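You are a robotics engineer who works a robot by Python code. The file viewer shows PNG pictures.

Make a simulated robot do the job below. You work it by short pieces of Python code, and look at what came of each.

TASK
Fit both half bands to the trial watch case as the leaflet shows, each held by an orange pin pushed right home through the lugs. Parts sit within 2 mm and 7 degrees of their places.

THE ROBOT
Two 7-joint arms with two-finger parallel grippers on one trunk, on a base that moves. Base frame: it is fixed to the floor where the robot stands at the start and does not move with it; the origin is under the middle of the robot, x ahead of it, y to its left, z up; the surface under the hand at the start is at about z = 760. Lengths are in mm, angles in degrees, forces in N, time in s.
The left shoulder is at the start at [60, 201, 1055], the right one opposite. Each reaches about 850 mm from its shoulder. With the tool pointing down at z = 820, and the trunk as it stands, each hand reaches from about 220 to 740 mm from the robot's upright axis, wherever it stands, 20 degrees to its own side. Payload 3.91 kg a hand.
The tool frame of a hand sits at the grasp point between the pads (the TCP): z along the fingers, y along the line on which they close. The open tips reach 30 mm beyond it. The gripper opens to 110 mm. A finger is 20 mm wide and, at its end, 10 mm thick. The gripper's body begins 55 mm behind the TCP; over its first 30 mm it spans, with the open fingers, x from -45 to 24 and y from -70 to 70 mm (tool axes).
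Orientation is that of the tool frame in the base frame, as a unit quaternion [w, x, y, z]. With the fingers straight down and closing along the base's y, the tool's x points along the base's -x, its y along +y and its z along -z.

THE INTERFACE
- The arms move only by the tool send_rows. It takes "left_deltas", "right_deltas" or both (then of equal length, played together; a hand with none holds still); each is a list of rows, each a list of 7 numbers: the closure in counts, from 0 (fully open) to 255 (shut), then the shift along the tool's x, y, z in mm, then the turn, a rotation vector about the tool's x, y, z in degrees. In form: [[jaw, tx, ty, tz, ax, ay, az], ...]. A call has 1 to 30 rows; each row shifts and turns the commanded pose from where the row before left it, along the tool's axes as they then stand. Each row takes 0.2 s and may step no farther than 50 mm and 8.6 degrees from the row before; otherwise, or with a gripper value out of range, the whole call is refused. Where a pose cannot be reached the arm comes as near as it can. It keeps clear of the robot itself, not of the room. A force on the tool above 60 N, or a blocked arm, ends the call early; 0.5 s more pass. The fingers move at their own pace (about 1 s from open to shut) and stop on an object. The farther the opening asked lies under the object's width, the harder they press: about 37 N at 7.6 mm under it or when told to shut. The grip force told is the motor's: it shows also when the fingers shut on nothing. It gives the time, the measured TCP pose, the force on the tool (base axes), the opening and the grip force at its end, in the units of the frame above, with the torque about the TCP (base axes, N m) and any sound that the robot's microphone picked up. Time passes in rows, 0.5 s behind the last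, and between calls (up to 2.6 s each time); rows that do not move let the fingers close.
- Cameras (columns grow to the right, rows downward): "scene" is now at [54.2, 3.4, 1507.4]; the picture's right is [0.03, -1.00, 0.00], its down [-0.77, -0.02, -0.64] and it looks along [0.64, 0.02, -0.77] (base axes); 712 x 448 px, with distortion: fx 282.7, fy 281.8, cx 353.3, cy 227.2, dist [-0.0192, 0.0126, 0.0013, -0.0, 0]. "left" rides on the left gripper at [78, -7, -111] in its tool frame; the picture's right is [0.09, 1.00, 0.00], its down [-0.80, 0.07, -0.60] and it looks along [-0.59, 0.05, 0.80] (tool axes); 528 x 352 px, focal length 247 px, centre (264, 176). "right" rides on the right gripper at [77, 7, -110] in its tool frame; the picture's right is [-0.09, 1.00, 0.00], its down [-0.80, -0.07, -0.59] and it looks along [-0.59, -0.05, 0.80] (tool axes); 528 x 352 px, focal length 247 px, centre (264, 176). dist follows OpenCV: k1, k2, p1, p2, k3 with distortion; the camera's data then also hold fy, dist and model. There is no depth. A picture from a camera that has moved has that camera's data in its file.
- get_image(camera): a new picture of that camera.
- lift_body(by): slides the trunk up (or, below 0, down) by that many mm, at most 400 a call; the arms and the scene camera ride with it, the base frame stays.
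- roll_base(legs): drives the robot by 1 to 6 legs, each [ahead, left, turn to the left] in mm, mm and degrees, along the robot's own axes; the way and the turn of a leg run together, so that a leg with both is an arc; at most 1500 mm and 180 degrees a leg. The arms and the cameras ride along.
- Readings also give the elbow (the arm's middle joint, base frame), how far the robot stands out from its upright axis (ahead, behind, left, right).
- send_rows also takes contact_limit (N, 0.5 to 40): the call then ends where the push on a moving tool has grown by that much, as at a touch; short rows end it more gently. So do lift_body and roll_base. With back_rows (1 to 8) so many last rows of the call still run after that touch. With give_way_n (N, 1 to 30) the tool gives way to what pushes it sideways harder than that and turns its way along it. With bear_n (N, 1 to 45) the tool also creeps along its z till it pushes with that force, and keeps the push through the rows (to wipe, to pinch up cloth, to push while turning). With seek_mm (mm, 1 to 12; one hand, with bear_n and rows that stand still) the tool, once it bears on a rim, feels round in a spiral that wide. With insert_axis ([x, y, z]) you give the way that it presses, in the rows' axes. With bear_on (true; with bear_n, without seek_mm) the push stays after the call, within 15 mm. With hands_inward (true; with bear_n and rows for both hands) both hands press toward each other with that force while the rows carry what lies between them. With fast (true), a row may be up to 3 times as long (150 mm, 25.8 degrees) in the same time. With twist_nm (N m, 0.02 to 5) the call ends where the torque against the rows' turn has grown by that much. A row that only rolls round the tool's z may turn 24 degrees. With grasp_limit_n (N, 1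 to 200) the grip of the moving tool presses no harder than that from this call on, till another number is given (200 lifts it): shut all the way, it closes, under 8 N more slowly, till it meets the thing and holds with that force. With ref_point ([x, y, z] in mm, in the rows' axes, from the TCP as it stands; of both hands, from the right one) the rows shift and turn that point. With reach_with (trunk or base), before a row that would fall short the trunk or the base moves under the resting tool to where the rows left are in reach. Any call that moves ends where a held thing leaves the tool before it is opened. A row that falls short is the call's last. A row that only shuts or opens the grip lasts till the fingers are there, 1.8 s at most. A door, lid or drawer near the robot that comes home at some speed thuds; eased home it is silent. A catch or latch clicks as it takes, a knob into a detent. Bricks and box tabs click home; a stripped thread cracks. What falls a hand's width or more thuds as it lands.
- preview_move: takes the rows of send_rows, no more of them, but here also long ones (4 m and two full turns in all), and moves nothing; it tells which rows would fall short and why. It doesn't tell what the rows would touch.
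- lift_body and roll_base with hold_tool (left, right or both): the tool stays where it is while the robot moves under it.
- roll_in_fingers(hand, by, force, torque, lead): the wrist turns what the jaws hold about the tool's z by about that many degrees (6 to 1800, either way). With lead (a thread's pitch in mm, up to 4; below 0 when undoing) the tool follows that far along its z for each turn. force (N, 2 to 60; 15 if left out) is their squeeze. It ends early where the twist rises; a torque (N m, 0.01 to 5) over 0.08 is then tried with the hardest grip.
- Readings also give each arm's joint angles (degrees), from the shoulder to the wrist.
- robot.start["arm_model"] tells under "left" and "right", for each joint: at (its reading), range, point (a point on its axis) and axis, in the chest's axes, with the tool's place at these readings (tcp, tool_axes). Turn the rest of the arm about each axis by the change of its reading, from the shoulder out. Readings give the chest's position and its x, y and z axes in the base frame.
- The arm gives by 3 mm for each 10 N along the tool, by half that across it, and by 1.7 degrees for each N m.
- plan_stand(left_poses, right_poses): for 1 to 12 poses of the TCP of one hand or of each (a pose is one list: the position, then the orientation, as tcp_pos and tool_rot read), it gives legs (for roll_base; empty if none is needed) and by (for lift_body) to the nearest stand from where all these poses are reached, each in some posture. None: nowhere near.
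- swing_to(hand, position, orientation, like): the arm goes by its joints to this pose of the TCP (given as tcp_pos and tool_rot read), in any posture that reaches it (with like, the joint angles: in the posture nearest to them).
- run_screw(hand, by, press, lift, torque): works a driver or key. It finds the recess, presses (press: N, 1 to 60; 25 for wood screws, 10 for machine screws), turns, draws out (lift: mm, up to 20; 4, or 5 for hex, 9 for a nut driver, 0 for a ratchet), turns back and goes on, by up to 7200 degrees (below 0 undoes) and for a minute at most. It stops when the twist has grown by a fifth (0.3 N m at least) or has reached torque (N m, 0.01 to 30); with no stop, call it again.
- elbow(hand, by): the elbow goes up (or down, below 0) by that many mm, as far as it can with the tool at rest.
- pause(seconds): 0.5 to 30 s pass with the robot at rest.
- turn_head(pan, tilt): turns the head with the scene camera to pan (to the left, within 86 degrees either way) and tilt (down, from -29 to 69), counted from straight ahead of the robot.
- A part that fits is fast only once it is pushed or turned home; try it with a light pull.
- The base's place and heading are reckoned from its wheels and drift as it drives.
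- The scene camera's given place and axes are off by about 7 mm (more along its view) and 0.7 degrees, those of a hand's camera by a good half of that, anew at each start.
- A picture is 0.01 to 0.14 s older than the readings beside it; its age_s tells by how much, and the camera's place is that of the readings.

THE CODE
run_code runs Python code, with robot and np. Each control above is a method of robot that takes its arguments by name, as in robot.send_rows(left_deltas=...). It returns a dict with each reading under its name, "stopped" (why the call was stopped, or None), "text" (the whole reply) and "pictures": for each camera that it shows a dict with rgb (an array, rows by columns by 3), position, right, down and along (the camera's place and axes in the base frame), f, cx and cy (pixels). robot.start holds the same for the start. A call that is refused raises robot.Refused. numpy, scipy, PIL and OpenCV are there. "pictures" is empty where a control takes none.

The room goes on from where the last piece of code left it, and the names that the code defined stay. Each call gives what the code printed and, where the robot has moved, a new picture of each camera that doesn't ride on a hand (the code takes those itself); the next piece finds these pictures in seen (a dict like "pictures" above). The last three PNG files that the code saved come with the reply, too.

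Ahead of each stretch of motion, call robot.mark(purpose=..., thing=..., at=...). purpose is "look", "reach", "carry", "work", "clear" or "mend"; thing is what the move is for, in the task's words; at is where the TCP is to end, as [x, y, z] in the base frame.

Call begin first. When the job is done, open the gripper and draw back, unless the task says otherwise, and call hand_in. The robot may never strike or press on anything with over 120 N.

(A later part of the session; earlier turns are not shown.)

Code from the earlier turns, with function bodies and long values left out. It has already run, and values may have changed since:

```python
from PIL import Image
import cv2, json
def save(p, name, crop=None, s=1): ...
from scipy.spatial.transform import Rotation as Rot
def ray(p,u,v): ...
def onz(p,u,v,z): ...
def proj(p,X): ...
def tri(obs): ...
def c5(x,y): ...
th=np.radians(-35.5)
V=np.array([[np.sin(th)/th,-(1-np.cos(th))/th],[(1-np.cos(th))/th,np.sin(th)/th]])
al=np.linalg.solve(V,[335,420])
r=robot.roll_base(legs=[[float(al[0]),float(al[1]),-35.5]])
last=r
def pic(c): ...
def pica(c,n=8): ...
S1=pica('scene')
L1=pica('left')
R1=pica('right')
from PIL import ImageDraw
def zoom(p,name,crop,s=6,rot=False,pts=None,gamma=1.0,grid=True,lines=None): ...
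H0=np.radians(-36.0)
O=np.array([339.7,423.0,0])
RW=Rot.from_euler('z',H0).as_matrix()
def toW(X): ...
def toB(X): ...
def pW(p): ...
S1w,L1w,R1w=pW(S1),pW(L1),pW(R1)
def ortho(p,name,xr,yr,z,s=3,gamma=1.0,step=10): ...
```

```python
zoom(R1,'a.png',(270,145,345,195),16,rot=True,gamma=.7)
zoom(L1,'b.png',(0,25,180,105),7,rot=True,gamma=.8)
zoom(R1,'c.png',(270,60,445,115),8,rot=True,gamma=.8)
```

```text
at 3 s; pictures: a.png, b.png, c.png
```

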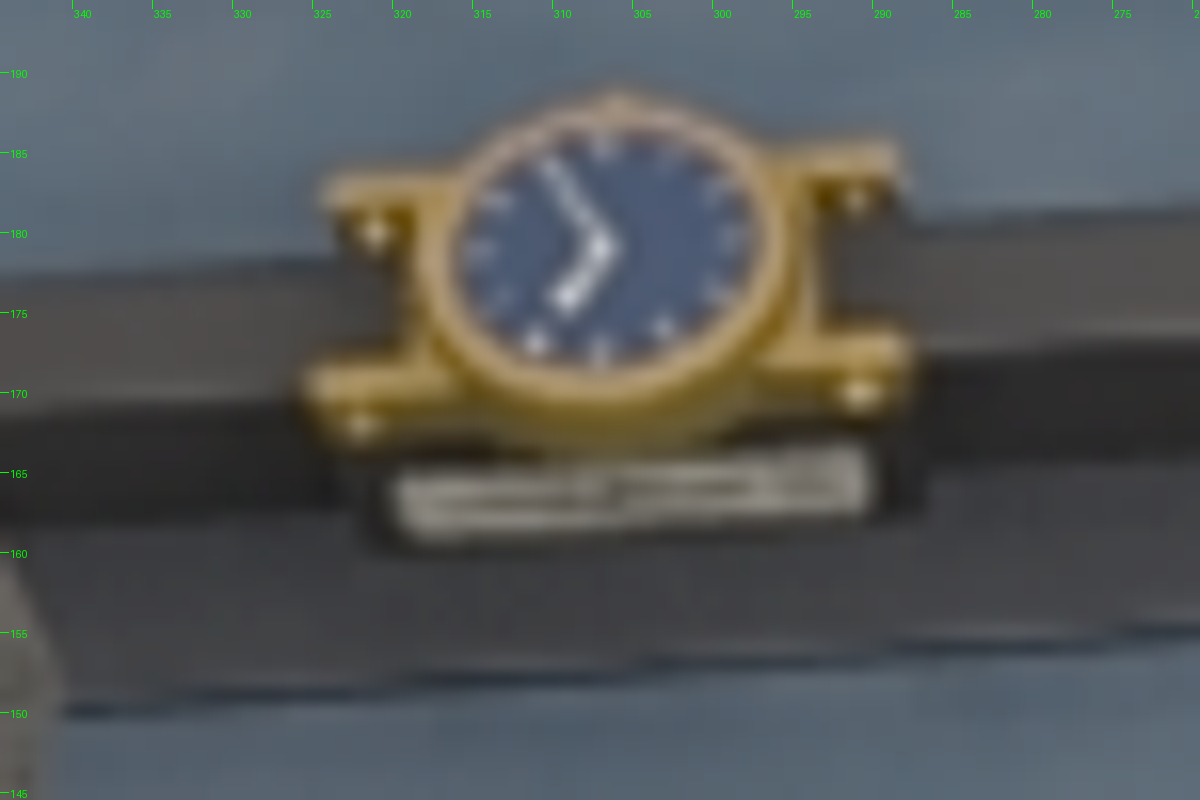

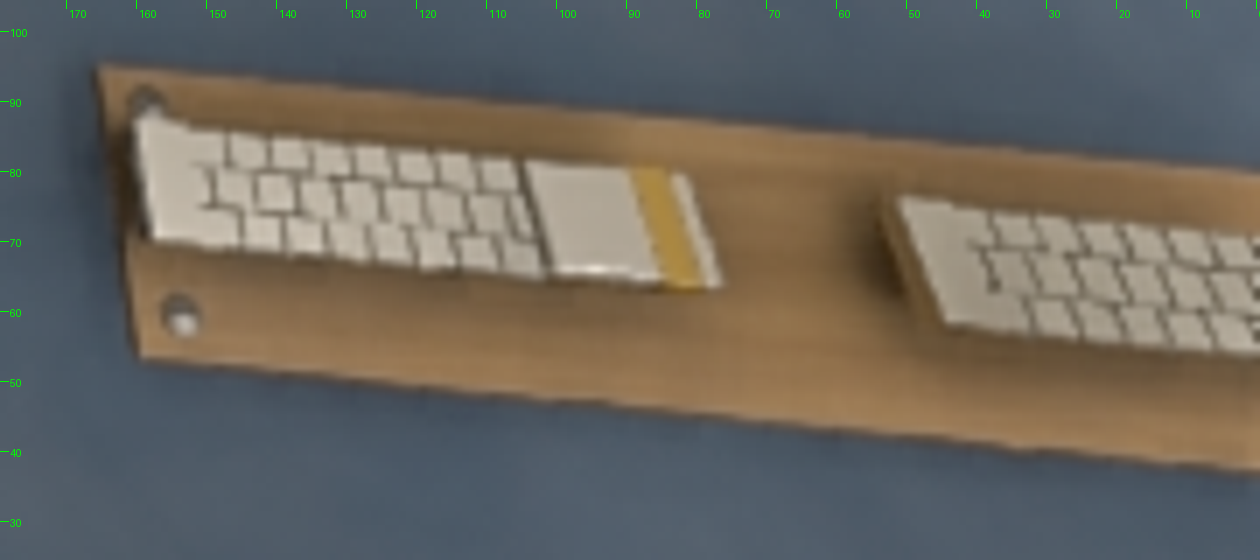

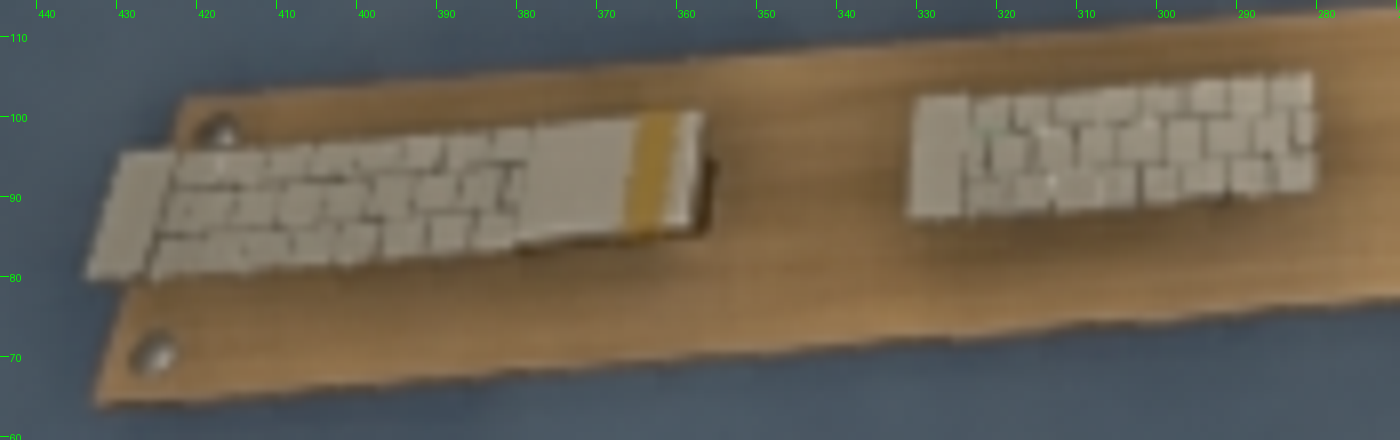

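```python
def unz(crop,s,rot):
    W=(crop[2]-crop[0])*s;H=(crop[3]-crop[1])*s
    def f(x,y):
        if rot: x,y=W-x,H-y
        return x/s+crop[0]-.5,y/s+crop[1]-.5
    return f
fa=unz((270,145,345,195),16,True);fb=unz((0,25,180,105),7,True);fc=unz((270,60,445,115),8,True);fl=unz((0,110,160,352),5,True)
for n,a,b in [('trayscrewFL',fc(153,355),fb(181,315)),('trayFLc',fc(93,406),fb(139,358)),('trayBLc',fc(182,98),fb(98,65)),
  ('plainEndFar',fc(917,96),fb(899,197)),('plainEndNear',fc(908,218),fb(946,322)),('claspEndFar',fc(122,152),fb(135,118)),('claspEndNear',fc(84,279),fb(152,239)),('claspTipFar',fc(702,112),fb(686,175)),
  ('dial',fa(602,246),fl(547,957)),('holeLN',fa(361,425),fl(455,1003))]:
    print(n,tri([(R1w,*a),(L1w,*b)]))
def q2R(q): return Rot.from_quat([q[1],q[2],q[3],q[0]]).as_matrix()
def pose(r,h='right'): return toW(r[h+'_tcp_pos']), RW.T@q2R(r[h+'_tool_rot'])
RD=np.diag([-1.,1,-1])
def Rd(yaw): return Rot.from_euler('z',yaw,degrees=True).as_matrix()@RD
def ypr(R): return Rot.from_matrix(R@RD.T).as_euler('zyx',degrees=True)
def jaw(mm): return float(np.clip(255*(1-mm/110),0,255))
def rows_from(P0,R0,poses):
    rows=[]
    for P,R,j in poses:
        d=R0.T@(np.array(P)-P0); a=Rot.from_matrix(R0.T@R).as_rotvec(degrees=True)
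        rows.append([float(j)]+[float(x) for x in d]+[float(x) for x in a]); P0,R0=np.array(P,float),R
    return rows
P,R=pose(last);print(P,ypr(R))
seq=[([415,-11,880],-90),([415,-11,800],-90),([415,-11,860],-90),([480,20,870],0),([556,52,860],90),([556,52,810],90),([556,52,860],90),([400,-146,860],0),([400,-146,795],0),([480,18,830],0),([530,18,812],0),([530,18,880],0),([415,118,860],-90),([415,118,800],-90),([556,-70,860],-90),([556,-70,810],-90),([480,-150,870],0),([418,-235,860],90),([418,-235,795],90),([480,-37,830],0)]
pv=robot.preview_move(right_deltas=rows_from(P,R,[(p,Rd(y),0) for p,y in seq]))
print(pv['text'])
```

```text
trayscrewFL (array([403.15, 161.31, 756.17]), [1.1, 1.1])
trayFLc (array([395.37, 170.2 , 754.72]), [0.73, 0.73])
trayBLc (array([451.49, 169.82, 755.67]), [1.33, 1.33])
plainEndFar (array([432.31,  24.43, 771.95]), [1.29, 1.29])
plainEndNear (array([410.05,  24.74, 771.39]), [1.18, 1.18])
claspEndFar (array([436.2 , 169.3 , 769.74]), [1.31, 1.31])
claspEndNear (array([413.56, 169.56, 769.08]), [1.04, 1.04])
claspTipFar (array([433.28,  63.94, 771.36]), [1.37, 1.37])
dial (array([555.11, -11.64, 795.57]), [1.87, 1.87])
holeLN (array([541.64,  15.16, 785.56]), [2.24, 2.24])
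[ 370.34  -66.03 1021.8 ] [-0.36  0.07 -0.14]
every row is in reach
at 3 s; pictures: scene
```

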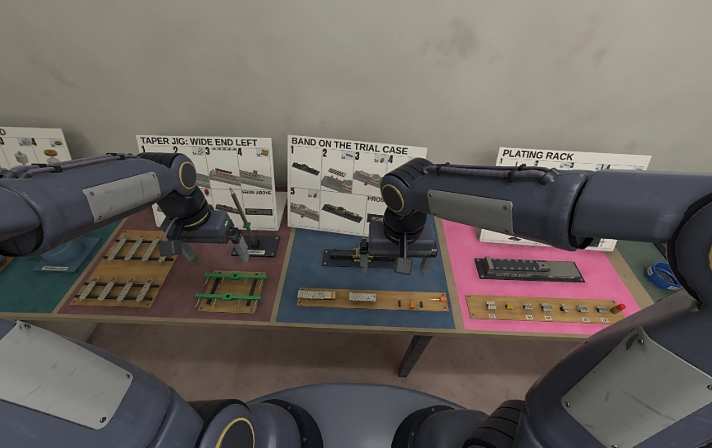

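```python
from scipy.spatial.transform import Slerp
from scipy.interpolate import PchipInterpolator
JAW={'right':0.,'left':0.}
def plan(wps,j1=None,h='right',vmax=35.,amax=7.5,nmin=2,start=None,jfrac=(0,1)):
    P0,R0=pose(last,h) if start is None else start
    Ps=np.array([P0]+[np.array(w[0],float) for w in wps]); Rs=[R0]+[w[1] for w in wps]
    cost=[max(np.linalg.norm(Ps[i+1]-Ps[i])/vmax,np.degrees(Rot.from_matrix(Rs[i].T@Rs[i+1]).magnitude())/amax,1e-3) for i in range(len(wps))]
    t=np.concatenate([[0],np.cumsum(cost)]);T=t[-1];t=t/T
    f=PchipInterpolator(t,Ps);sl=Slerp(t,Rot.from_matrix(Rs))
    j0=JAW[h]; j1=j0 if j1 is None else j1
    n=max(nmin,int(np.ceil(T))+1)
    while True:
        w=np.ones(n)
        if n>=3: w[0]=w[-1]=.5
        s=np.clip(np.cumsum(w)/w.sum(),0,1)
        rows=rows_from(P0,R0,[(f(x),sl(x).as_matrix(),j1 if x>=jfrac[0] else j0) for x in s])
        A=np.array(rows)
        if np.linalg.norm(A[:,1:4],axis=1).max()<49 and np.linalg.norm(A[:,4:],axis=1).max()<8.5: break
        n+=1
    return rows
def show(r,h='right'):
    P,R=pose(r,h)
    print('t',r['time_s'],'P',P,'ypr',ypr(R),'F',np.array(r[h+'_contact_force'])@RW,'T',np.array(r[h+'_torque'])@RW,'open',r[h+'_opening'],'grip',r[h+'_gripper_force'],'stop',r['stopped'],'chest',r.get('chest position'))
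    ex=[l for l in r['text'].split('\n') if not l.startswith(('time_s','left_','right_','trunk travel','robot x','stands out','chest','head pan'))]
    if ex: print(ex)
def send(rows,h='right',**kw):
    global last
    r=robot.send_rows(**{h+'_deltas':rows},**kw); last=r; JAW[h]=rows[-1][0]; show(r,h); return r
def go(wps,j1=None,h='right',vmax=35.,amax=7.5,nmin=2,jfrac=(0,1),**kw):
    return send(plan(wps,j1,h,vmax,amax,nmin,None,jfrac),h,**kw)
def mark(purpose,thing,Pw): robot.mark(purpose=purpose,thing=thing,at=[float(x) for x in toB(Pw)])
V={}
def view(name,h='right',n=8):
    p=pW(pica(h,n)); p['tcp']=pose(last,h); p['open']=last[h+'_opening']; p['hand']=h; V[name]=p; return p
V['r1']=R1w; R1w['tcp']=pose(last); R1w['open']=109.9;R1w['hand']='right'
V['l1']=L1w; L1w['tcp']=pose(last,'left');L1w['hand']='left'
mark('reach','plain half band',[421,-12,795])
go([([400,-36,920],Rd(-48))],jaw(44))
p=view('r2');save(p,'a.png',None,2)
go([([421,-12,845],Rd(-90.7))])
p=view('r3');save(p,'b.png',None,2)
```

```text
t 5.7 P [395.87 -39.07 919.5 ] ypr [-47.92   0.24  -0.09] F [ 0.45 -0.79  0.2 ] T [ 0.02  0.01 -0.01] open 43.9 grip 0.2 stop None chest [341.1, 424.5, 1054.9]
["right joints allow a turn about the tool's z of: [150.0, -300.0]"]
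t 7.6 P [425.32 -11.38 844.8 ] ypr [-90.92  -0.21   0.15] F [-0.29 -0.46  0.5 ] T [-0.01 -0.02  0.01] open 43.9 grip 0.1 stop None chest [341.3, 424.5, 1054.9]
["right joints allow a turn about the tool's z of: [100.0, -340.0]"]
at 8 s; pictures: scene, a.png, b.png
```

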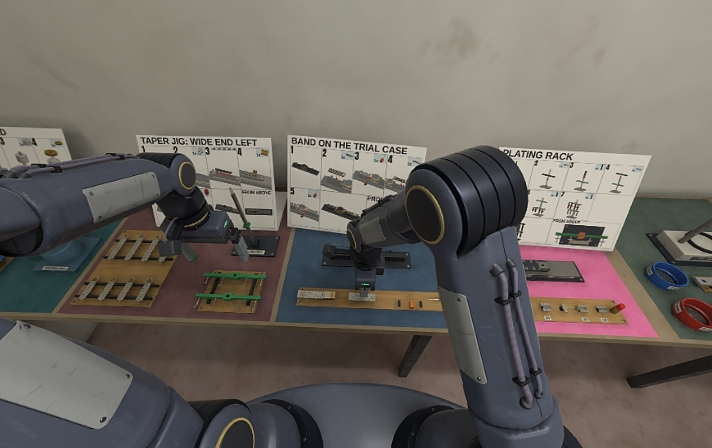

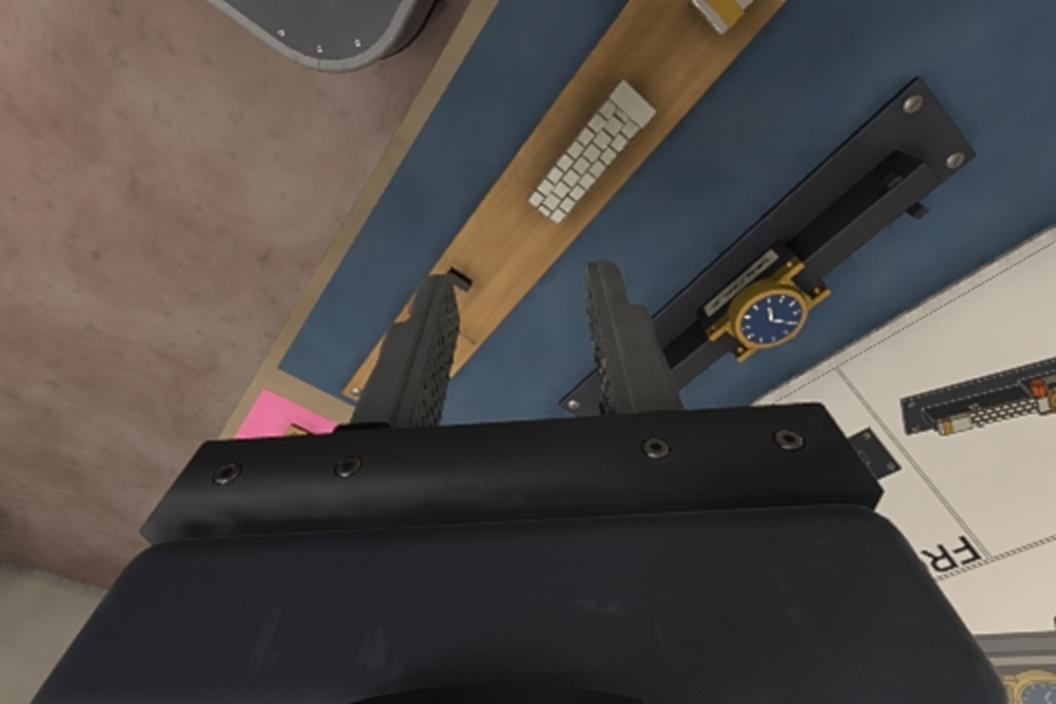

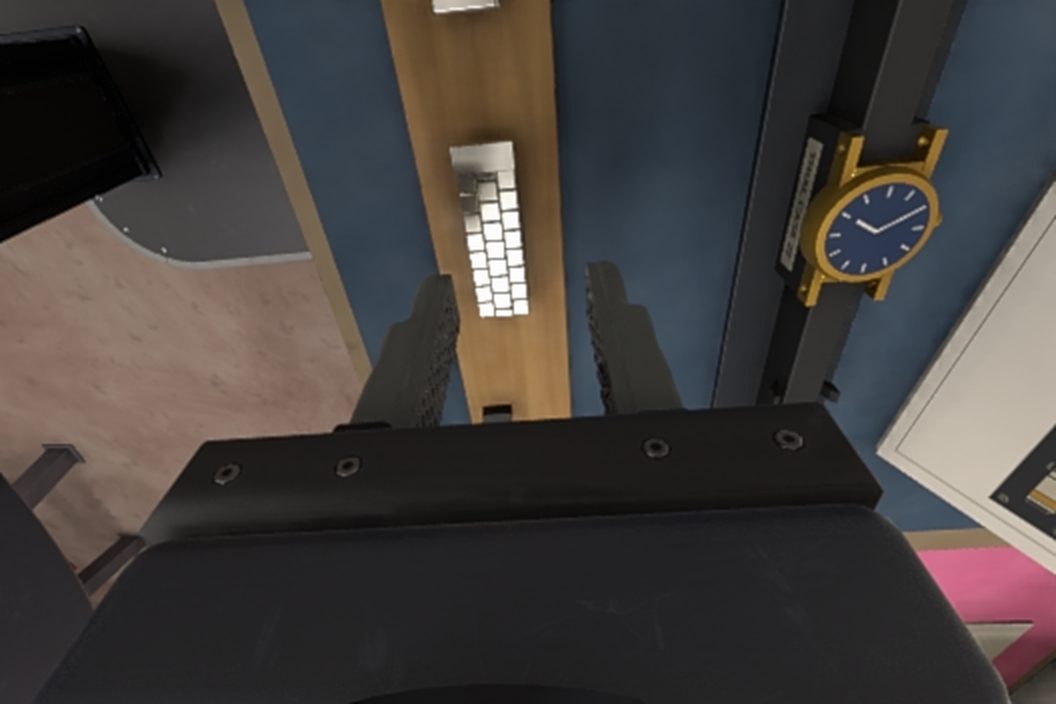

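```python
def camRt(p): return np.array(p['position']), np.stack([p['right'],p['down'],p['along']],1)
for k in ['r1','r2','r3']:
    c,C=camRt(V[k]);P,R=V[k]['tcp'];print(k,R.T@(c-P),(R.T@C).T.ravel().round(4).tolist())
c,C=camRt(pW(p_right));P,R=pose(robot.start);print(R.T@(c-P),(R.T@C).T.ravel().round(4).tolist())
g=robot.get_image(camera='right');print(g['text'],g['taken'])
print(last['text'])
zoom(V['r3'],'a.png',(375,45,490,165),9,gamma=.7)
zoom(V['r2'],'b.png',(335,110,430,195),12,gamma=.7)
zoom(V['r3'],'c.png',(190,60,330,180),8,gamma=.9)
```

```text
r1 [  77.91    5.67 -109.72] [-0.088, 0.9962, 0.0002, -0.8008, -0.0708, -0.5947, -0.5923, -0.0525, 0.804]
r2 [  78.1     8.23 -111.71] [-0.0863, 0.9963, -0.0003, -0.8006, -0.0696, -0.595, -0.5928, -0.0511, 0.8037]
r3 [  77.5     6.93 -110.77] [-0.0856, 0.9963, 0.0003, -0.8003, -0.0686, -0.5957, -0.5935, -0.0512, 0.8031]
[  76.98    7.3  -110.35] [-0.086, 0.9963, -0.0012, -0.8019, -0.07, -0.5934, -0.5913, -0.0501, 0.8049]
taken 
time_s: 7.6
left_tcp_pos: [844.3, 443.1, 1013.7]
left_tool_rot: [-0.001, 0.311, 0.95, -0.001]
left_contact_force: [-0.1, 0.3, 0.3]
left_torque: [0.04, 0.01, -0.02]
left_opening: 109.8
left_gripper_force: 0.0
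left_joint angles: [1.4, 10.2, -7.8, 106.6, -21.0, 61.7, 0.7]
left_elbow: [625.6, 610.2, 1366.3]
right_tcp_pos: [677.1, 163.8, 844.8]
right_tool_rot: [0.001, 0.895, 0.447, 0.002]
right_contact_force: [-0.5, -0.2, 0.5]
right_torque: [-0.02, -0.01, 0.01]
right_opening: 43.9
right_gripper_force: 0.1
right_joint angles: [-42.3, 54.1, -22.0, 102.0, -0.1, 35.2, 118.2]
right_elbow: [494.9, 191.3, 1304.6]
right joints allow a turn about the tool's z of: [100.0, -340.0]
trunk travel left (down, up): [-499.0, 91.0]
robot x, y, heading: [339.1, 421.3, -36.4]
stands out: [482.0, 287.0, 384.0, 298.0]
chest position: [341.3, 424.5, 1054.9]
chest axes: [[0.8056, -0.5924, -0.0018], [0.5924, 0.8056, -0.0009], [0.002, -0.0004, 1.0]]
head pan, tilt: [1.8, 50.1]
at 8 s; pictures: a.png, b.png, c.png
```

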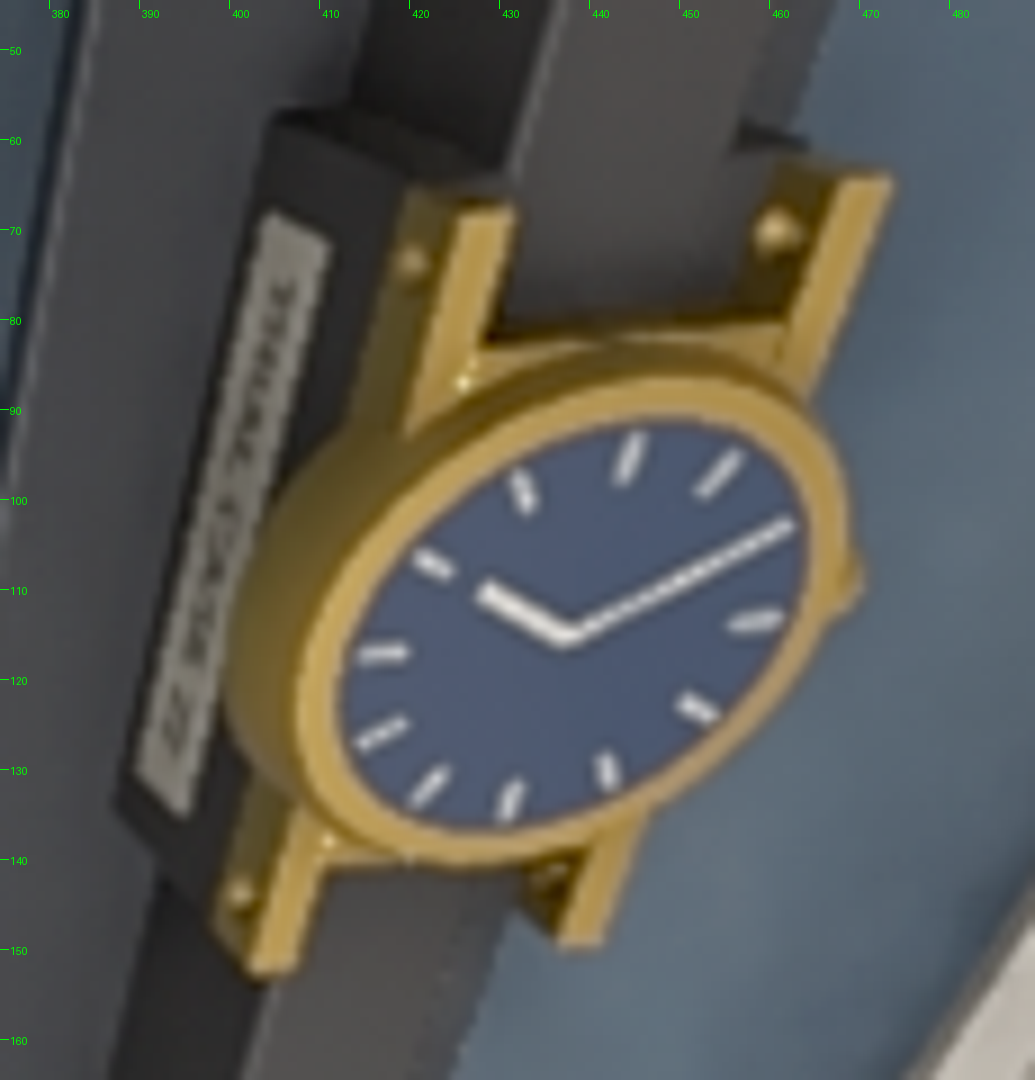

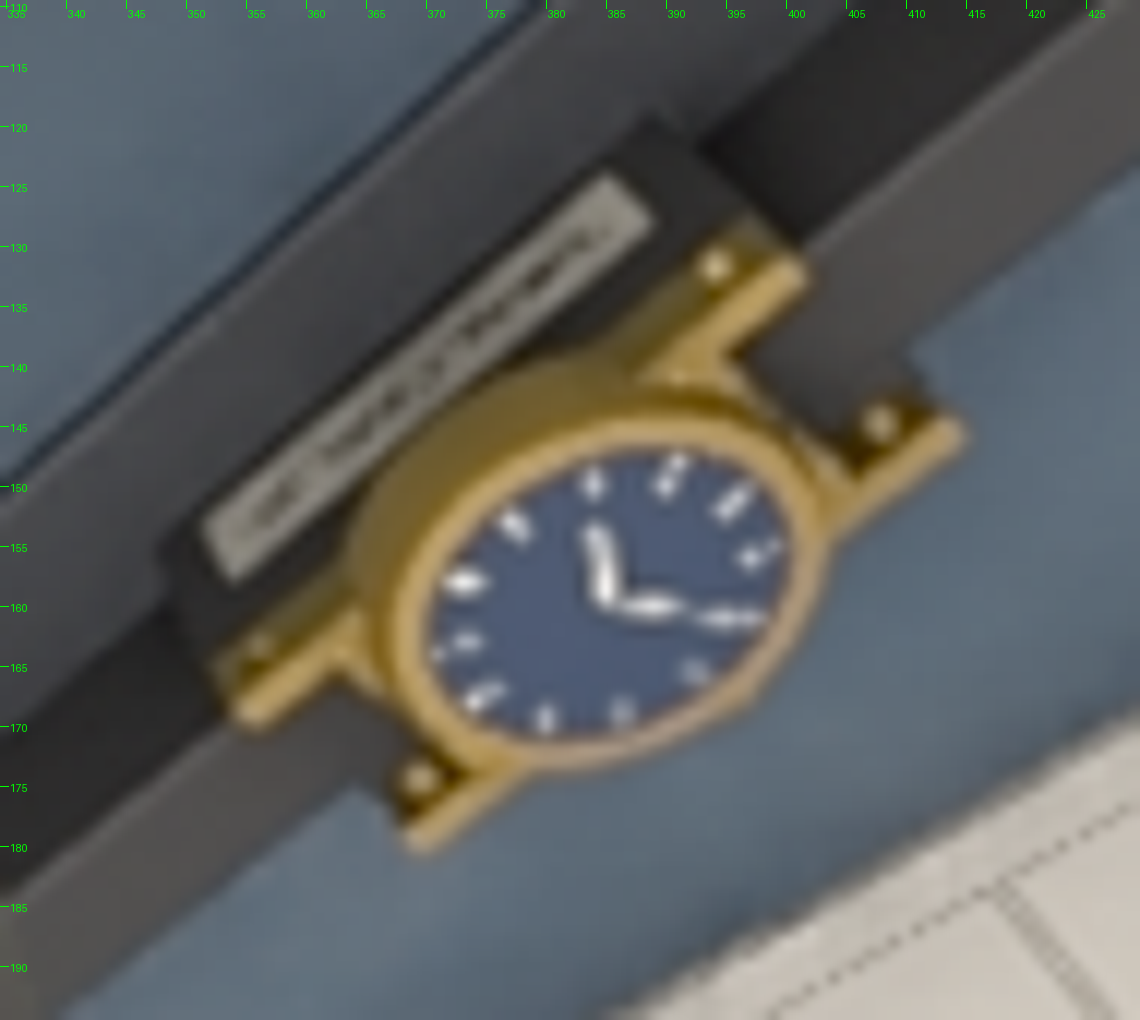

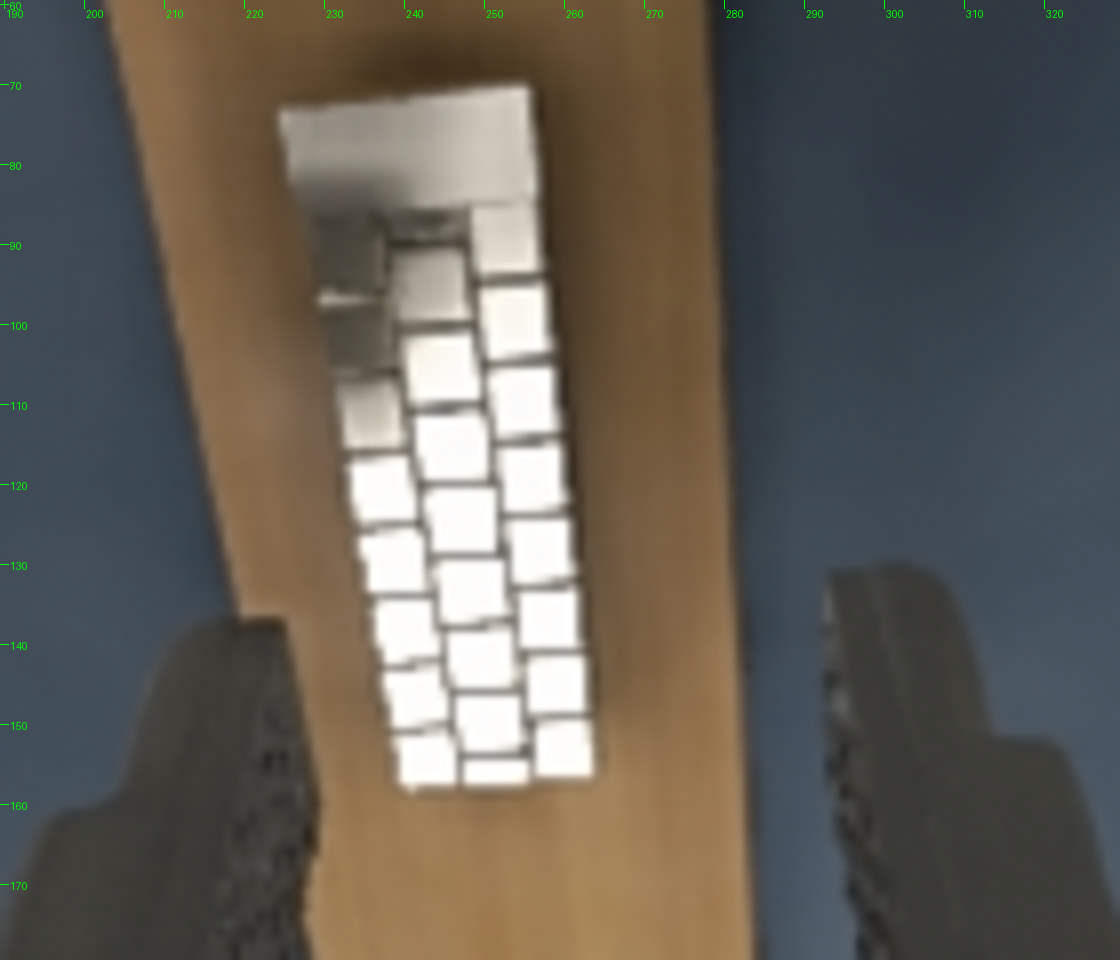

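```python
zoom(V['r2'],'a.png',(250,0,400,125),8,gamma=.9)
zoom(V['r2'],'b.png',(420,25,510,125),10,gamma=.6)
zoom(V['r1'],'c.png',(210,145,290,205),14,rot=True,gamma=.6)
```

```text
at 8 s; pictures: a.png, b.png, c.png
```

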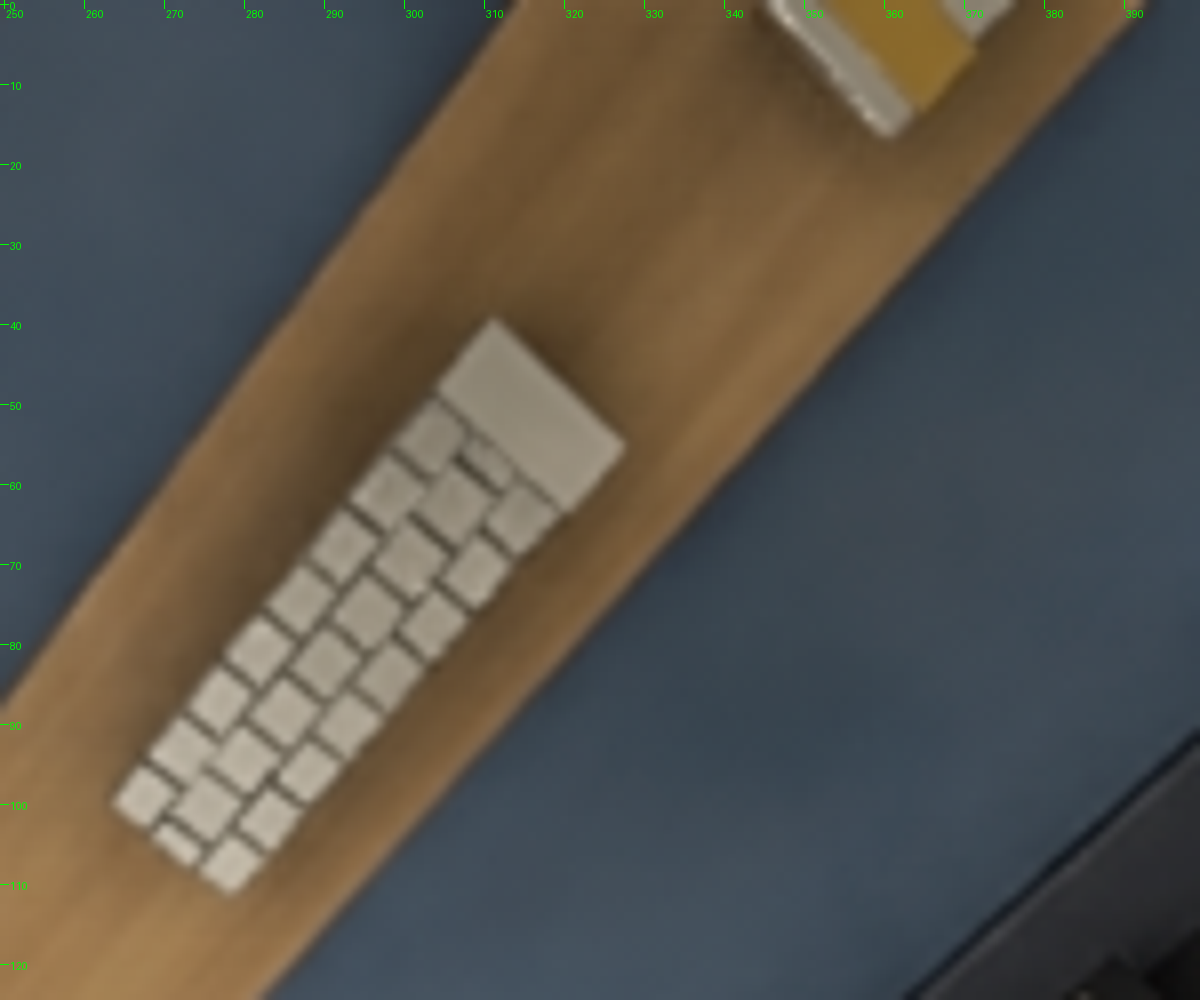

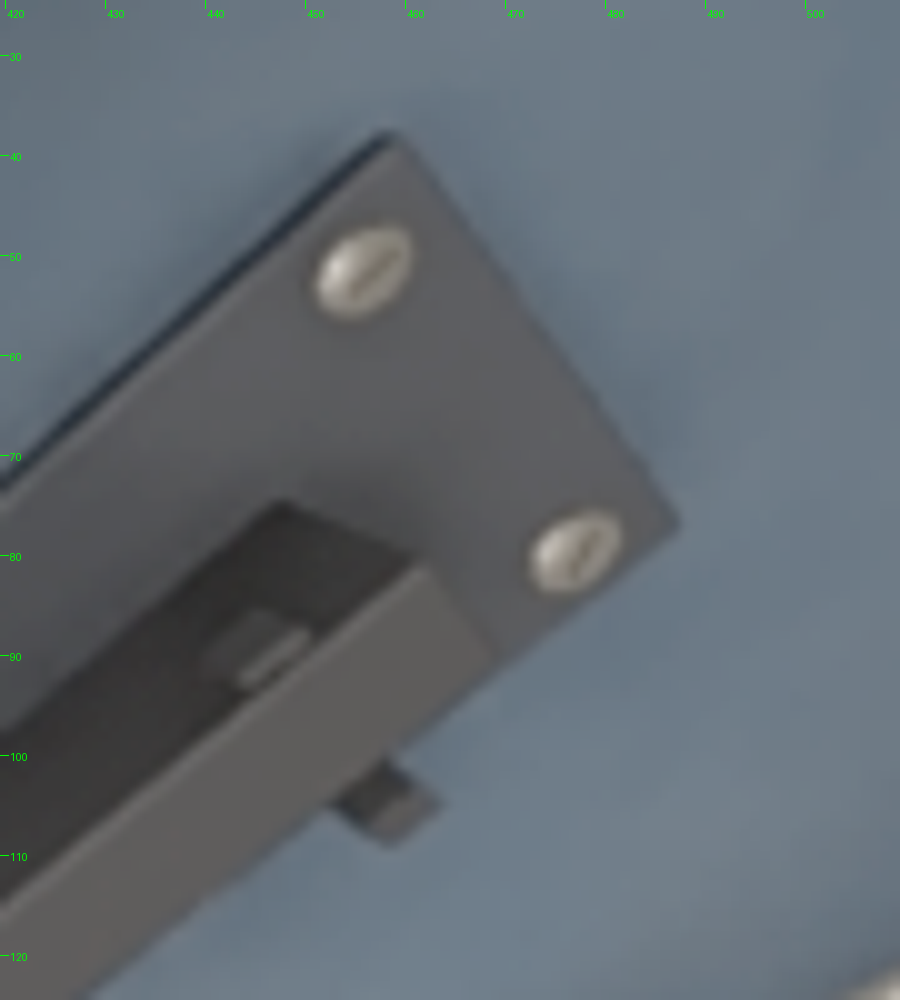

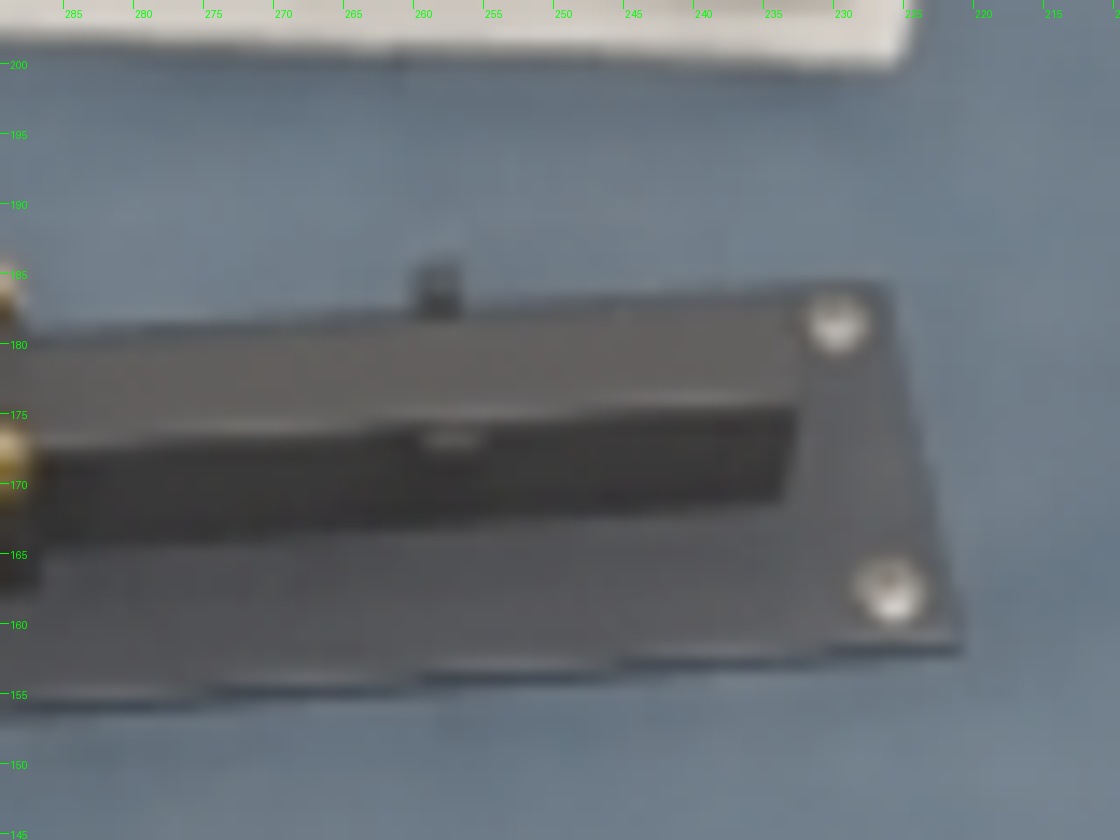

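```python
def tiles(items,name,half=12,s=12,cols=4,gamma=.7):
    n=len(items);w=2*half*s
    im=Image.new('RGB',(cols*w,((n-1)//cols+1)*w));d=ImageDraw.Draw(im);info=[]
    for i,it in enumerate(items):
        k,u,v=it[:3];u0=int(round(u))-half;v0=int(round(v))-half
        a=(255*(V[k]['rgb']/255.)**gamma).astype(np.uint8)
        t=Image.fromarray(a).crop((u0,v0,u0+2*half,v0+2*half)).resize((w,w),Image.BICUBIC)
        ox,oy=(i%cols)*w,(i//cols)*w
        im.paste(t,(ox,oy));d.rectangle([ox,oy,ox+w,oy+w],outline=(0,255,0));d.text((ox+3,oy+3),'%d %s %s'%(i,k,it[3] if len(it)>3 else ''),fill=(0,255,0))
        info.append((k,u0,v0,ox,oy))
    im.save(name)
    def f(x,y):
        k,u0,v0,ox,oy=info[int(y//w)*cols+int(x//w)]
        return k,((x-ox)/s+u0-.5,(y-oy)/s+v0-.5)
    return f
ft=tiles([('r1',176,143,'fingL'),('r1',346,129,'fingR'),('r2',225,138,'fingL'),('r2',294,132,'fingR'),
 ('r1',129,55,'matFR'),('r2',139,184,'matFR'),('r1',153,93,'tscrewFR'),('r2',177,195,'tscrewFR'),
 ('r2',286,202,'sscrewFR'),('r3',439,226,'leafBR'),('r3',249,4,'clasp'),('r3',217,5,'clasp'),
 ('r3',415,196,'postRF'),('r3',388,196,'postRN'),('r3',248,206,'blk'),('r2',230,139,'blk')],'a.png')
```

```text
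at 8 s; pictures: a.png
```

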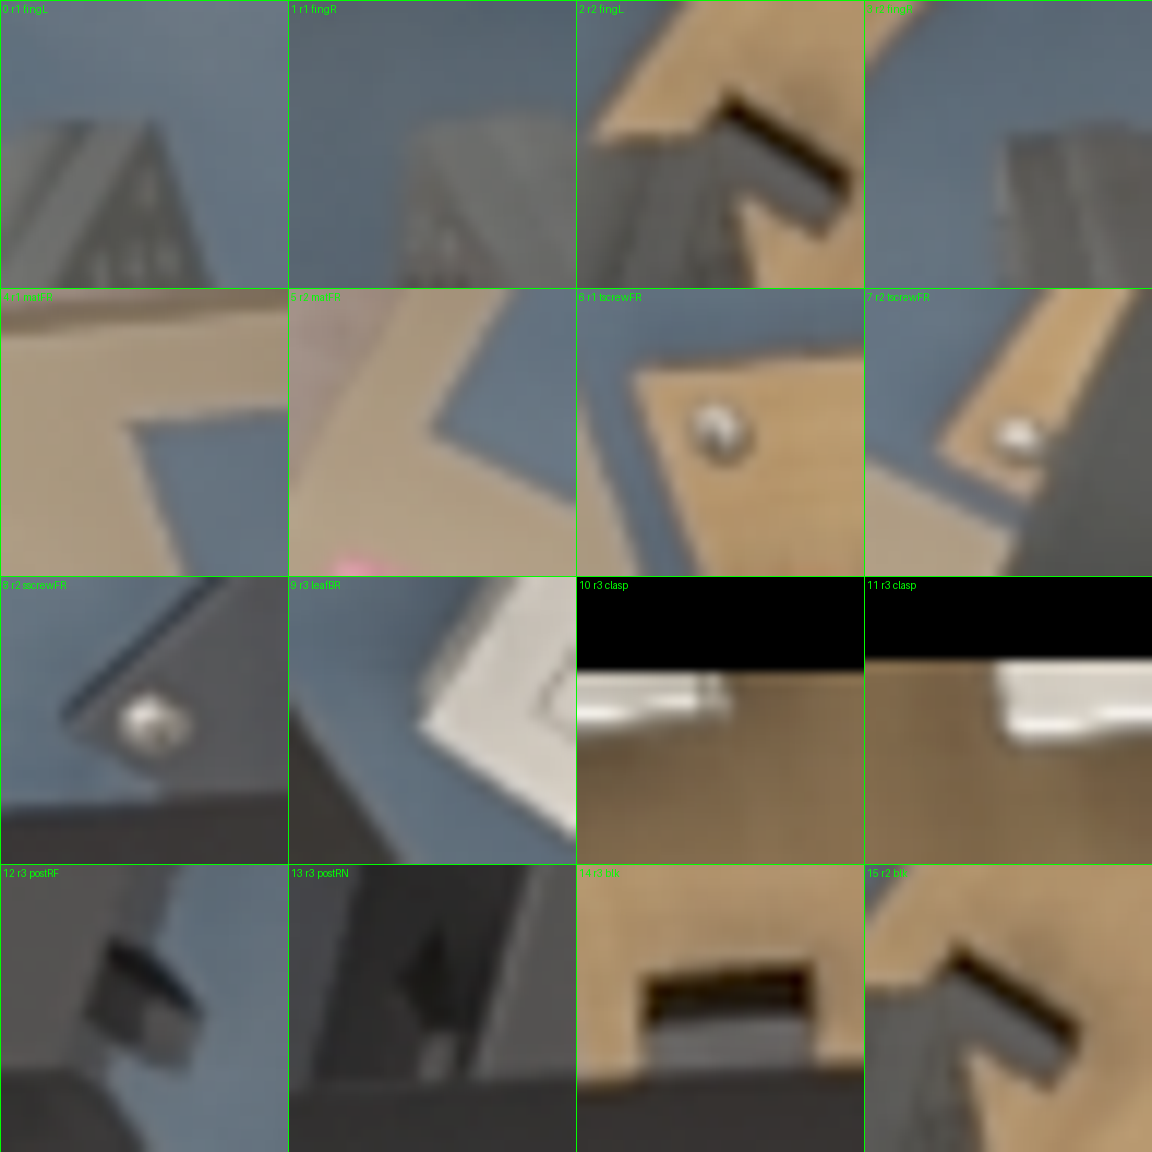

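```python
from scipy.optimize import least_squares
Mt0=np.array([77.3,7.1,-110.3])
MR0=Rot.from_matrix(np.array([[-0.0865,0.9963,-0.0002],[-0.8009,-0.0697,-0.5947],[-0.5925,-0.0512,0.8039]]).T).as_matrix()
PAR={};PRI={}
def par(n,v,s=100.):
    if n not in PAR: PAR[n]=np.atleast_1d(np.array(v,float))
    PRI[n]=(np.atleast_1d(np.array(v,float)),np.ones_like(PAR[n])*s)
def rv(a): return cv2.Rodrigues(np.radians(np.array(a,float)))[0]
def Rz(a):
    a=np.radians(a);return np.array([[np.cos(a),-np.sin(a),0],[np.sin(a),np.cos(a),0],[0,0,1]])
par('mt',[0,0,0],3);par('mr',[0,0,0],.4);par('f',247,.5)
def addview(k,sp=.6,sr=.1):
    p=V[k];c,C=camRt(p);R2=Rot.from_matrix(C@MR0.T).as_matrix();P2=c-R2@Mt0
    P1,R1_=p['tcp']
    p['nom']=(.35*P1+.65*P2,Rot.from_matrix([R1_,R2]).mean([.35,.65]).as_matrix())
    par('p_'+k,[0,0,0],sp);par('r_'+k,[0,0,0],sr)
    print(k,'reading',P1,'pic',P2,ypr(R2))
def tcpof(k,Q=None):
    Q=Q or PAR;P,R=V[k]['nom'];return P+Q['p_'+k],rv(Q['r_'+k])@R
def camof(k,Q=None):
    Q=Q or PAR
    P,R=(np.zeros(3),np.eye(3)) if k=='tool' else tcpof(k,Q)
    return P+R@(Mt0+Q['mt']),R@rv(Q['mr'])@MR0
def cal(k):
    c,C=camof(k);q=dict(V[k]) if k!='tool' else dict(cx=264.,cy=176.)
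    q.update(position=c,right=C[:,0],down=C[:,1],along=C[:,2],f=PAR['f'][0],cx=263.5,cy=175.5);return q
PT={};OBS=[]
def stand(Q,v): return Q['st'][:3]+Rz(Q['st'][3])@np.array(v,float)
def getpt(n,Q=None):
    Q=Q or PAR;return PT[n](Q) if n in PT else Q['X_'+n]
def ob(k,n,uv,s=.4): OBS.append((k,n,np.array(uv,float),s))
EXTRA=[]
def solve(verbose=True):
    for n in set(o[1] for o in OBS):
        if n not in PT and 'X_'+n not in PAR:
            oo=[(cal(o[0]),*o[2]) for o in OBS if o[1]==n]
            par('X_'+n,tri(oo)[0] if len(oo)>1 else onz(*oo[0],765),200)
    names=list(PAR);idx=np.cumsum([0]+[len(PAR[n]) for n in names])
    x0=np.concatenate([PAR[n] for n in names]);m=np.concatenate([PRI[n][0] for n in names]);sg=np.concatenate([PRI[n][1] for n in names])
    ks=sorted(set(o[0] for o in OBS));ns=sorted(set(o[1] for o in OBS))
    ki=np.array([ks.index(o[0]) for o in OBS]);ni=np.array([ns.index(o[1]) for o in OBS]);UV=np.array([o[2] for o in OBS]);SG=np.array([o[3] for o in OBS])
    def un(x): return {n:x[idx[i]:idx[i+1]] for i,n in enumerate(names)}
    def rep(Q):
        cs=[camof(k,Q) for k in ks];c=np.array([a[0] for a in cs])[ki];C=np.array([a[1] for a in cs])[ki]
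        X=np.array([getpt(n,Q) for n in ns])[ni];Y=np.einsum('ni,nij->nj',X-c,C)
        return Y[:,:2]/Y[:,2:]*Q['f'][0]+[263.5,175.5]-UV
    def res(x):
        Q=un(x);e=(rep(Q)/SG[:,None]).ravel();e=np.sign(e)*np.sqrt(8*(np.sqrt(1+e*e/4)-1))
        return np.concatenate([e,(x-m)/sg]+[np.atleast_1d(f(Q)) for f in EXTRA])
    s=least_squares(res,x0,method='lm',x_scale='jac')
    PAR.update(un(s.x));global SD
    SD=un(np.sqrt(np.diag(np.linalg.inv(s.jac.T@s.jac))))
    e=rep(PAR);print('rms px',np.sqrt((e**2).mean()),'cost',s.cost)
    for o,ee in zip(OBS,e):
        if np.linalg.norm(ee)>max(.9,2.2*o[3]): print('  bad',o[0],o[1],ee)
    if verbose:
        for n in names: print(n,PAR[n],'+-',SD[n])
par('st',[555,-11,785,-.7],20)   # centre of the case at hole height, yaw
par('dial',[15,10],5);par('hy',27,5);par('lug',[11.5,15,32,4],3) # inner x, outer x, end y, top z
for a in range(0,360,30):
    PT['m%d'%a]=lambda Q,a=a: stand(Q,[Q['dial'][0]*np.cos(np.radians(a)),Q['dial'][0]*np.sin(np.radians(a)),Q['dial'][1]])
for s_,sy in (('L',1),('R',-1)):
    PT['h'+s_+'N']=lambda Q,sy=sy: stand(Q,[-Q['lug'][1],sy*Q['hy'][0],0])
    PT['h'+s_+'F']=lambda Q,sy=sy: stand(Q,[Q['lug'][0],sy*Q['hy'][0],0])
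    for t_,sx in (('N',-1),('F',1)):
        for io,j in (('i',0),('o',1)):
            PT['lug'+s_+t_+io]=lambda Q,sy=sy,sx=sx,j=j: stand(Q,[sx*Q['lug'][j],sy*Q['lug'][2],Q['lug'][3]])
par('b1',[421,24.5,771.5,-.7],20);par('b1d',[22,73,0,21.5],[.5,3,1,1])
def band1(Q,v): return Q['b1'][:3]+Rz(Q['b1'][3])@np.array(v,float)
for t_,sx in (('N',-1),('F',1)):
    PT['b1e'+t_]=lambda Q,sx=sx: band1(Q,[sx*Q['b1d'][0]/2,0,0])
    PT['b1t'+t_]=lambda Q,sx=sx: band1(Q,[sx*Q['b1d'][3]/2,-Q['b1d'][1],Q['b1d'][2]])
par('fing',[7,0,30],[4,.7,.7])
for op in (109.9,43.9):
    for t_,sy in (('L',-1),('R',1)):
        PT['f%s%d'%(t_,op)]=lambda Q,op=op,sy=sy: np.array([Q['fing'][0],sy*(op/2+Q['fing'][1]),Q['fing'][2]])
for k in ('r1','r2','r3'): addview(k)
f3=unz((375,45,490,165),9,False);f2=unz((335,110,430,195),12,False);f3b=unz((190,60,330,180),8,False);f2b=unz((250,0,400,125),8,False);f1c=unz((210,145,290,205),14,True)
def obs(k,f,d,s=.35):
    for n,xy in d.items(): ob(k,n,f(*xy),s)
obs('r3',f3,dict(m0=(755,622),m60=(720,472),m90=(629,458),m120=(523,491),m150=(432,563),m180=(383,654),m210=(382,733),m240=(429,788),m270=(511,801),m300=(608,772),m330=(698,709)),.25)
obs('r3',f3,dict(hLN=(412,262),hLF=(776,231),hRN=(240,892),lugLNo=(461,207),lugLNi=(516,205),lugLFi=(841,177),lugLFo=(893,175),lugRNo=(245,976),lugRNi=(295,975),lugRFi=(556,947),lugRFo=(603,946),labLB=(268,210),labLT=(332,243),labRT=(186,819),labRB=(135,770)),.4)
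obs('r2',f2,dict(m0=(693,672),m60=(758,553),m90=(731,502),m120=(671,473),m150=(593,483),m180=(514,526),m210=(465,581),m240=(456,645),m270=(483,696),m300=(546,719),m330=(622,712)),.3)
obs('r2',f2,dict(hLN=(715,266),hLF=(881,423),hRN=(259,645),hRF=(421,777),labLB=(607,173),labLT=(654,220),labRT=(234,583),labRB=(200,527),lugLNo=(789,252),lugLNi=(809,279),lugLFi=(946,412),lugLFo=(967,438),lugRNo=(232,707),lugRNi=(252,732),lugRFo=(418,855)),.4)
obs('r1',fa,dict(m0=(603,146),m60=(500,199),m90=(481,248),m120=(502,296),m150=(537,342),m180=(601,351),m210=(664,328),m240=(718,294),m270=(728,240),m300=(716,190),hLN=(361,425),hLF=(376,232),hRN=(858,392),hRF=(856,199),labLT=(392,479),labLB=(402,543),labRT=(866,446),labRB=(870,513)),.4)
obs('r3',f3b,dict(b1eN=(278,107),b1eF=(531,85),b1tN=(400,788),b1tF=(594,776)))
obs('r2',f2b,dict(b1eN=(493,316),b1eF=(628,446),b1tN=(110,802),b1tF=(232,897)))
obs('r1',fc,dict(b1eN=(908,219),b1eF=(917,96),b1tN=(1316,189),b1tF=(1312,72)))
ob('tool','fL43',f3b(284,617),.4);ob('tool','fR43',f3b(825,569),.4)
ob('tool','fL109',ft(157,119)[1],.4);ob('tool','fR109',ft(414,126)[1],.4)
for n,xys in dict(matFR=[(127,425),(428,433)],trayFR=[(633,372),(934,450)],tscrFR=[(720,433),(1019,441)],sscrFR=[(154,722)],leafBR=[(418,727)]).items():
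    for xy in xys:
        k,uv=ft(*xy);ob(k,n,uv,.4)
obs('r1',f1c,dict(sscrFR=(890,591),leafBR=(900,70)),.5)
solve()
```

```text
r1 reading [ 370.34  -66.03 1021.8 ] pic [ 369.7   -67.62 1021.22] [-0.45  0.08 -0.17]
r2 reading [395.87 -39.07 919.5 ] pic [396.23 -37.74 920.93] [-47.91   0.22  -0.11]
r3 reading [425.32 -11.38 844.8 ] pic [425.14 -11.31 845.37] [-90.87  -0.17   0.08]
rms px 0.21682923625629535 cost 34.78519886376795
  bad r1 m120 [ 0.75 -0.56]
mt [ 3.44  3.28 -5.81] +- [1.38 0.61 1.2 ]
mr [0.22 0.28 0.18] +- [0.17 0.17 0.18]
f [246.96] +- [0.48]
st [547.81  -9.47 791.95  -0.97] +- [1.06 0.94 2.05 0.23]
dial [13.72  8.88] +- [0.11 0.25]
hy [26.19] +- [0.23]
lug [10.92 14.52 30.91  4.69] +- [0.14 0.16 0.25 0.27]
b1 [415.2   27.41 776.44  -1.19] +- [0.57 0.89 2.01 0.24]
b1d [22.44 72.72 -1.1  21.56] +- [0.26 0.52 0.64 0.32]
fing [ 7.9   0.18 30.33] +- [1.19 0.29 0.68]
p_r1 [-0.41  0.06 -0.21] +- [0.52 0.53 0.57]
r_r1 [-0.01  0.04 -0.01] +- [0.09 0.09 0.08]
p_r2 [ 0.3  -0.03 -0.01] +- [0.43 0.42 0.46]
r_r2 [-0.01 -0.03  0.05] +- [0.09 0.09 0.07]
p_r3 [ 0.12 -0.03  0.21] +- [0.52 0.48 0.54]
r_r3 [ 0.01  0.02 -0.04] +- [0.09 0.1  0.09]
X_tscrFR [ 390.44 -236.36  764.25] +- [1.11 1.85 2.77]
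X_labLT [533.61  15.92 780.93] +- [1.19 1.02 2.42]
X_labRT [534.04 -34.69 778.88] +- [1.12 1.02 2.3 ]
X_labLB [533.32  16.02 770.5 ] +- [1.21 1.03 2.55]
X_leafBR [ 614.35 -167.85  763.96] +- [1.92 2.02 2.65]
X_labRB [533.41 -34.65 768.52] +- [1.12 1.03 2.39]
X_matFR [ 336.44 -254.97  759.28] +- [1.14 1.88 2.79]
X_sscrFR [ 524.14 -149.36  764.56] +- [2.05 1.9  3.47]
X_trayFR [ 382.74 -245.33  762.76] +- [1.12 1.9  2.78]
at 8 s; pictures: none, as the robot has not moved
```

```python
def goto(k,wps,j1=None,vmax=35.,amax=7.5,nmin=2,jfrac=(0,1),**kw):
    # rows reckoned from the best estimate of the present pose (view k)
    return send(plan(wps,j1,'right',vmax,amax,nmin,tcpof(k),jfrac),'right',**kw)
G=band1(PAR,[0,-36,0]);print(G)
mark('reach','plain half band',[G[0],G[1],799])
goto('r3',[([G[0],G[1],813],Rd(-91.1))],nmin=3)
p=view('r4');addview('r4')
pts=proj(cal('r4'),[getpt(n) for n in PT if not n.startswith('f')])
zoom(p,'a.png',(0,0,528,260),2,pts=pts,grid=False)
zoom(p,'b.png',(200,70,330,200),8,gamma=.9)
zoom(p,'c.png',(420,65,528,195),8,gamma=.7)
```

```text
[414.45  -8.58 776.44]
t 8.7 P [411.93 -10.48 813.2 ] ypr [-90.92  -0.21   0.15] F [-0.29 -0.96  0.4 ] T [ 0.05 -0.01 -0.04] open 43.9 grip 0.0 stop None chest [341.3, 424.6, 1054.9]
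["right joints allow a turn about the tool's z of: [100.0, -340.0]"]
r4 reading [411.93 -10.48 813.2 ] pic [411.09  -9.23 812.25] [-91.02  -0.11   0.17]
at 9 s; pictures: scene, a.png, b.png, c.png
```

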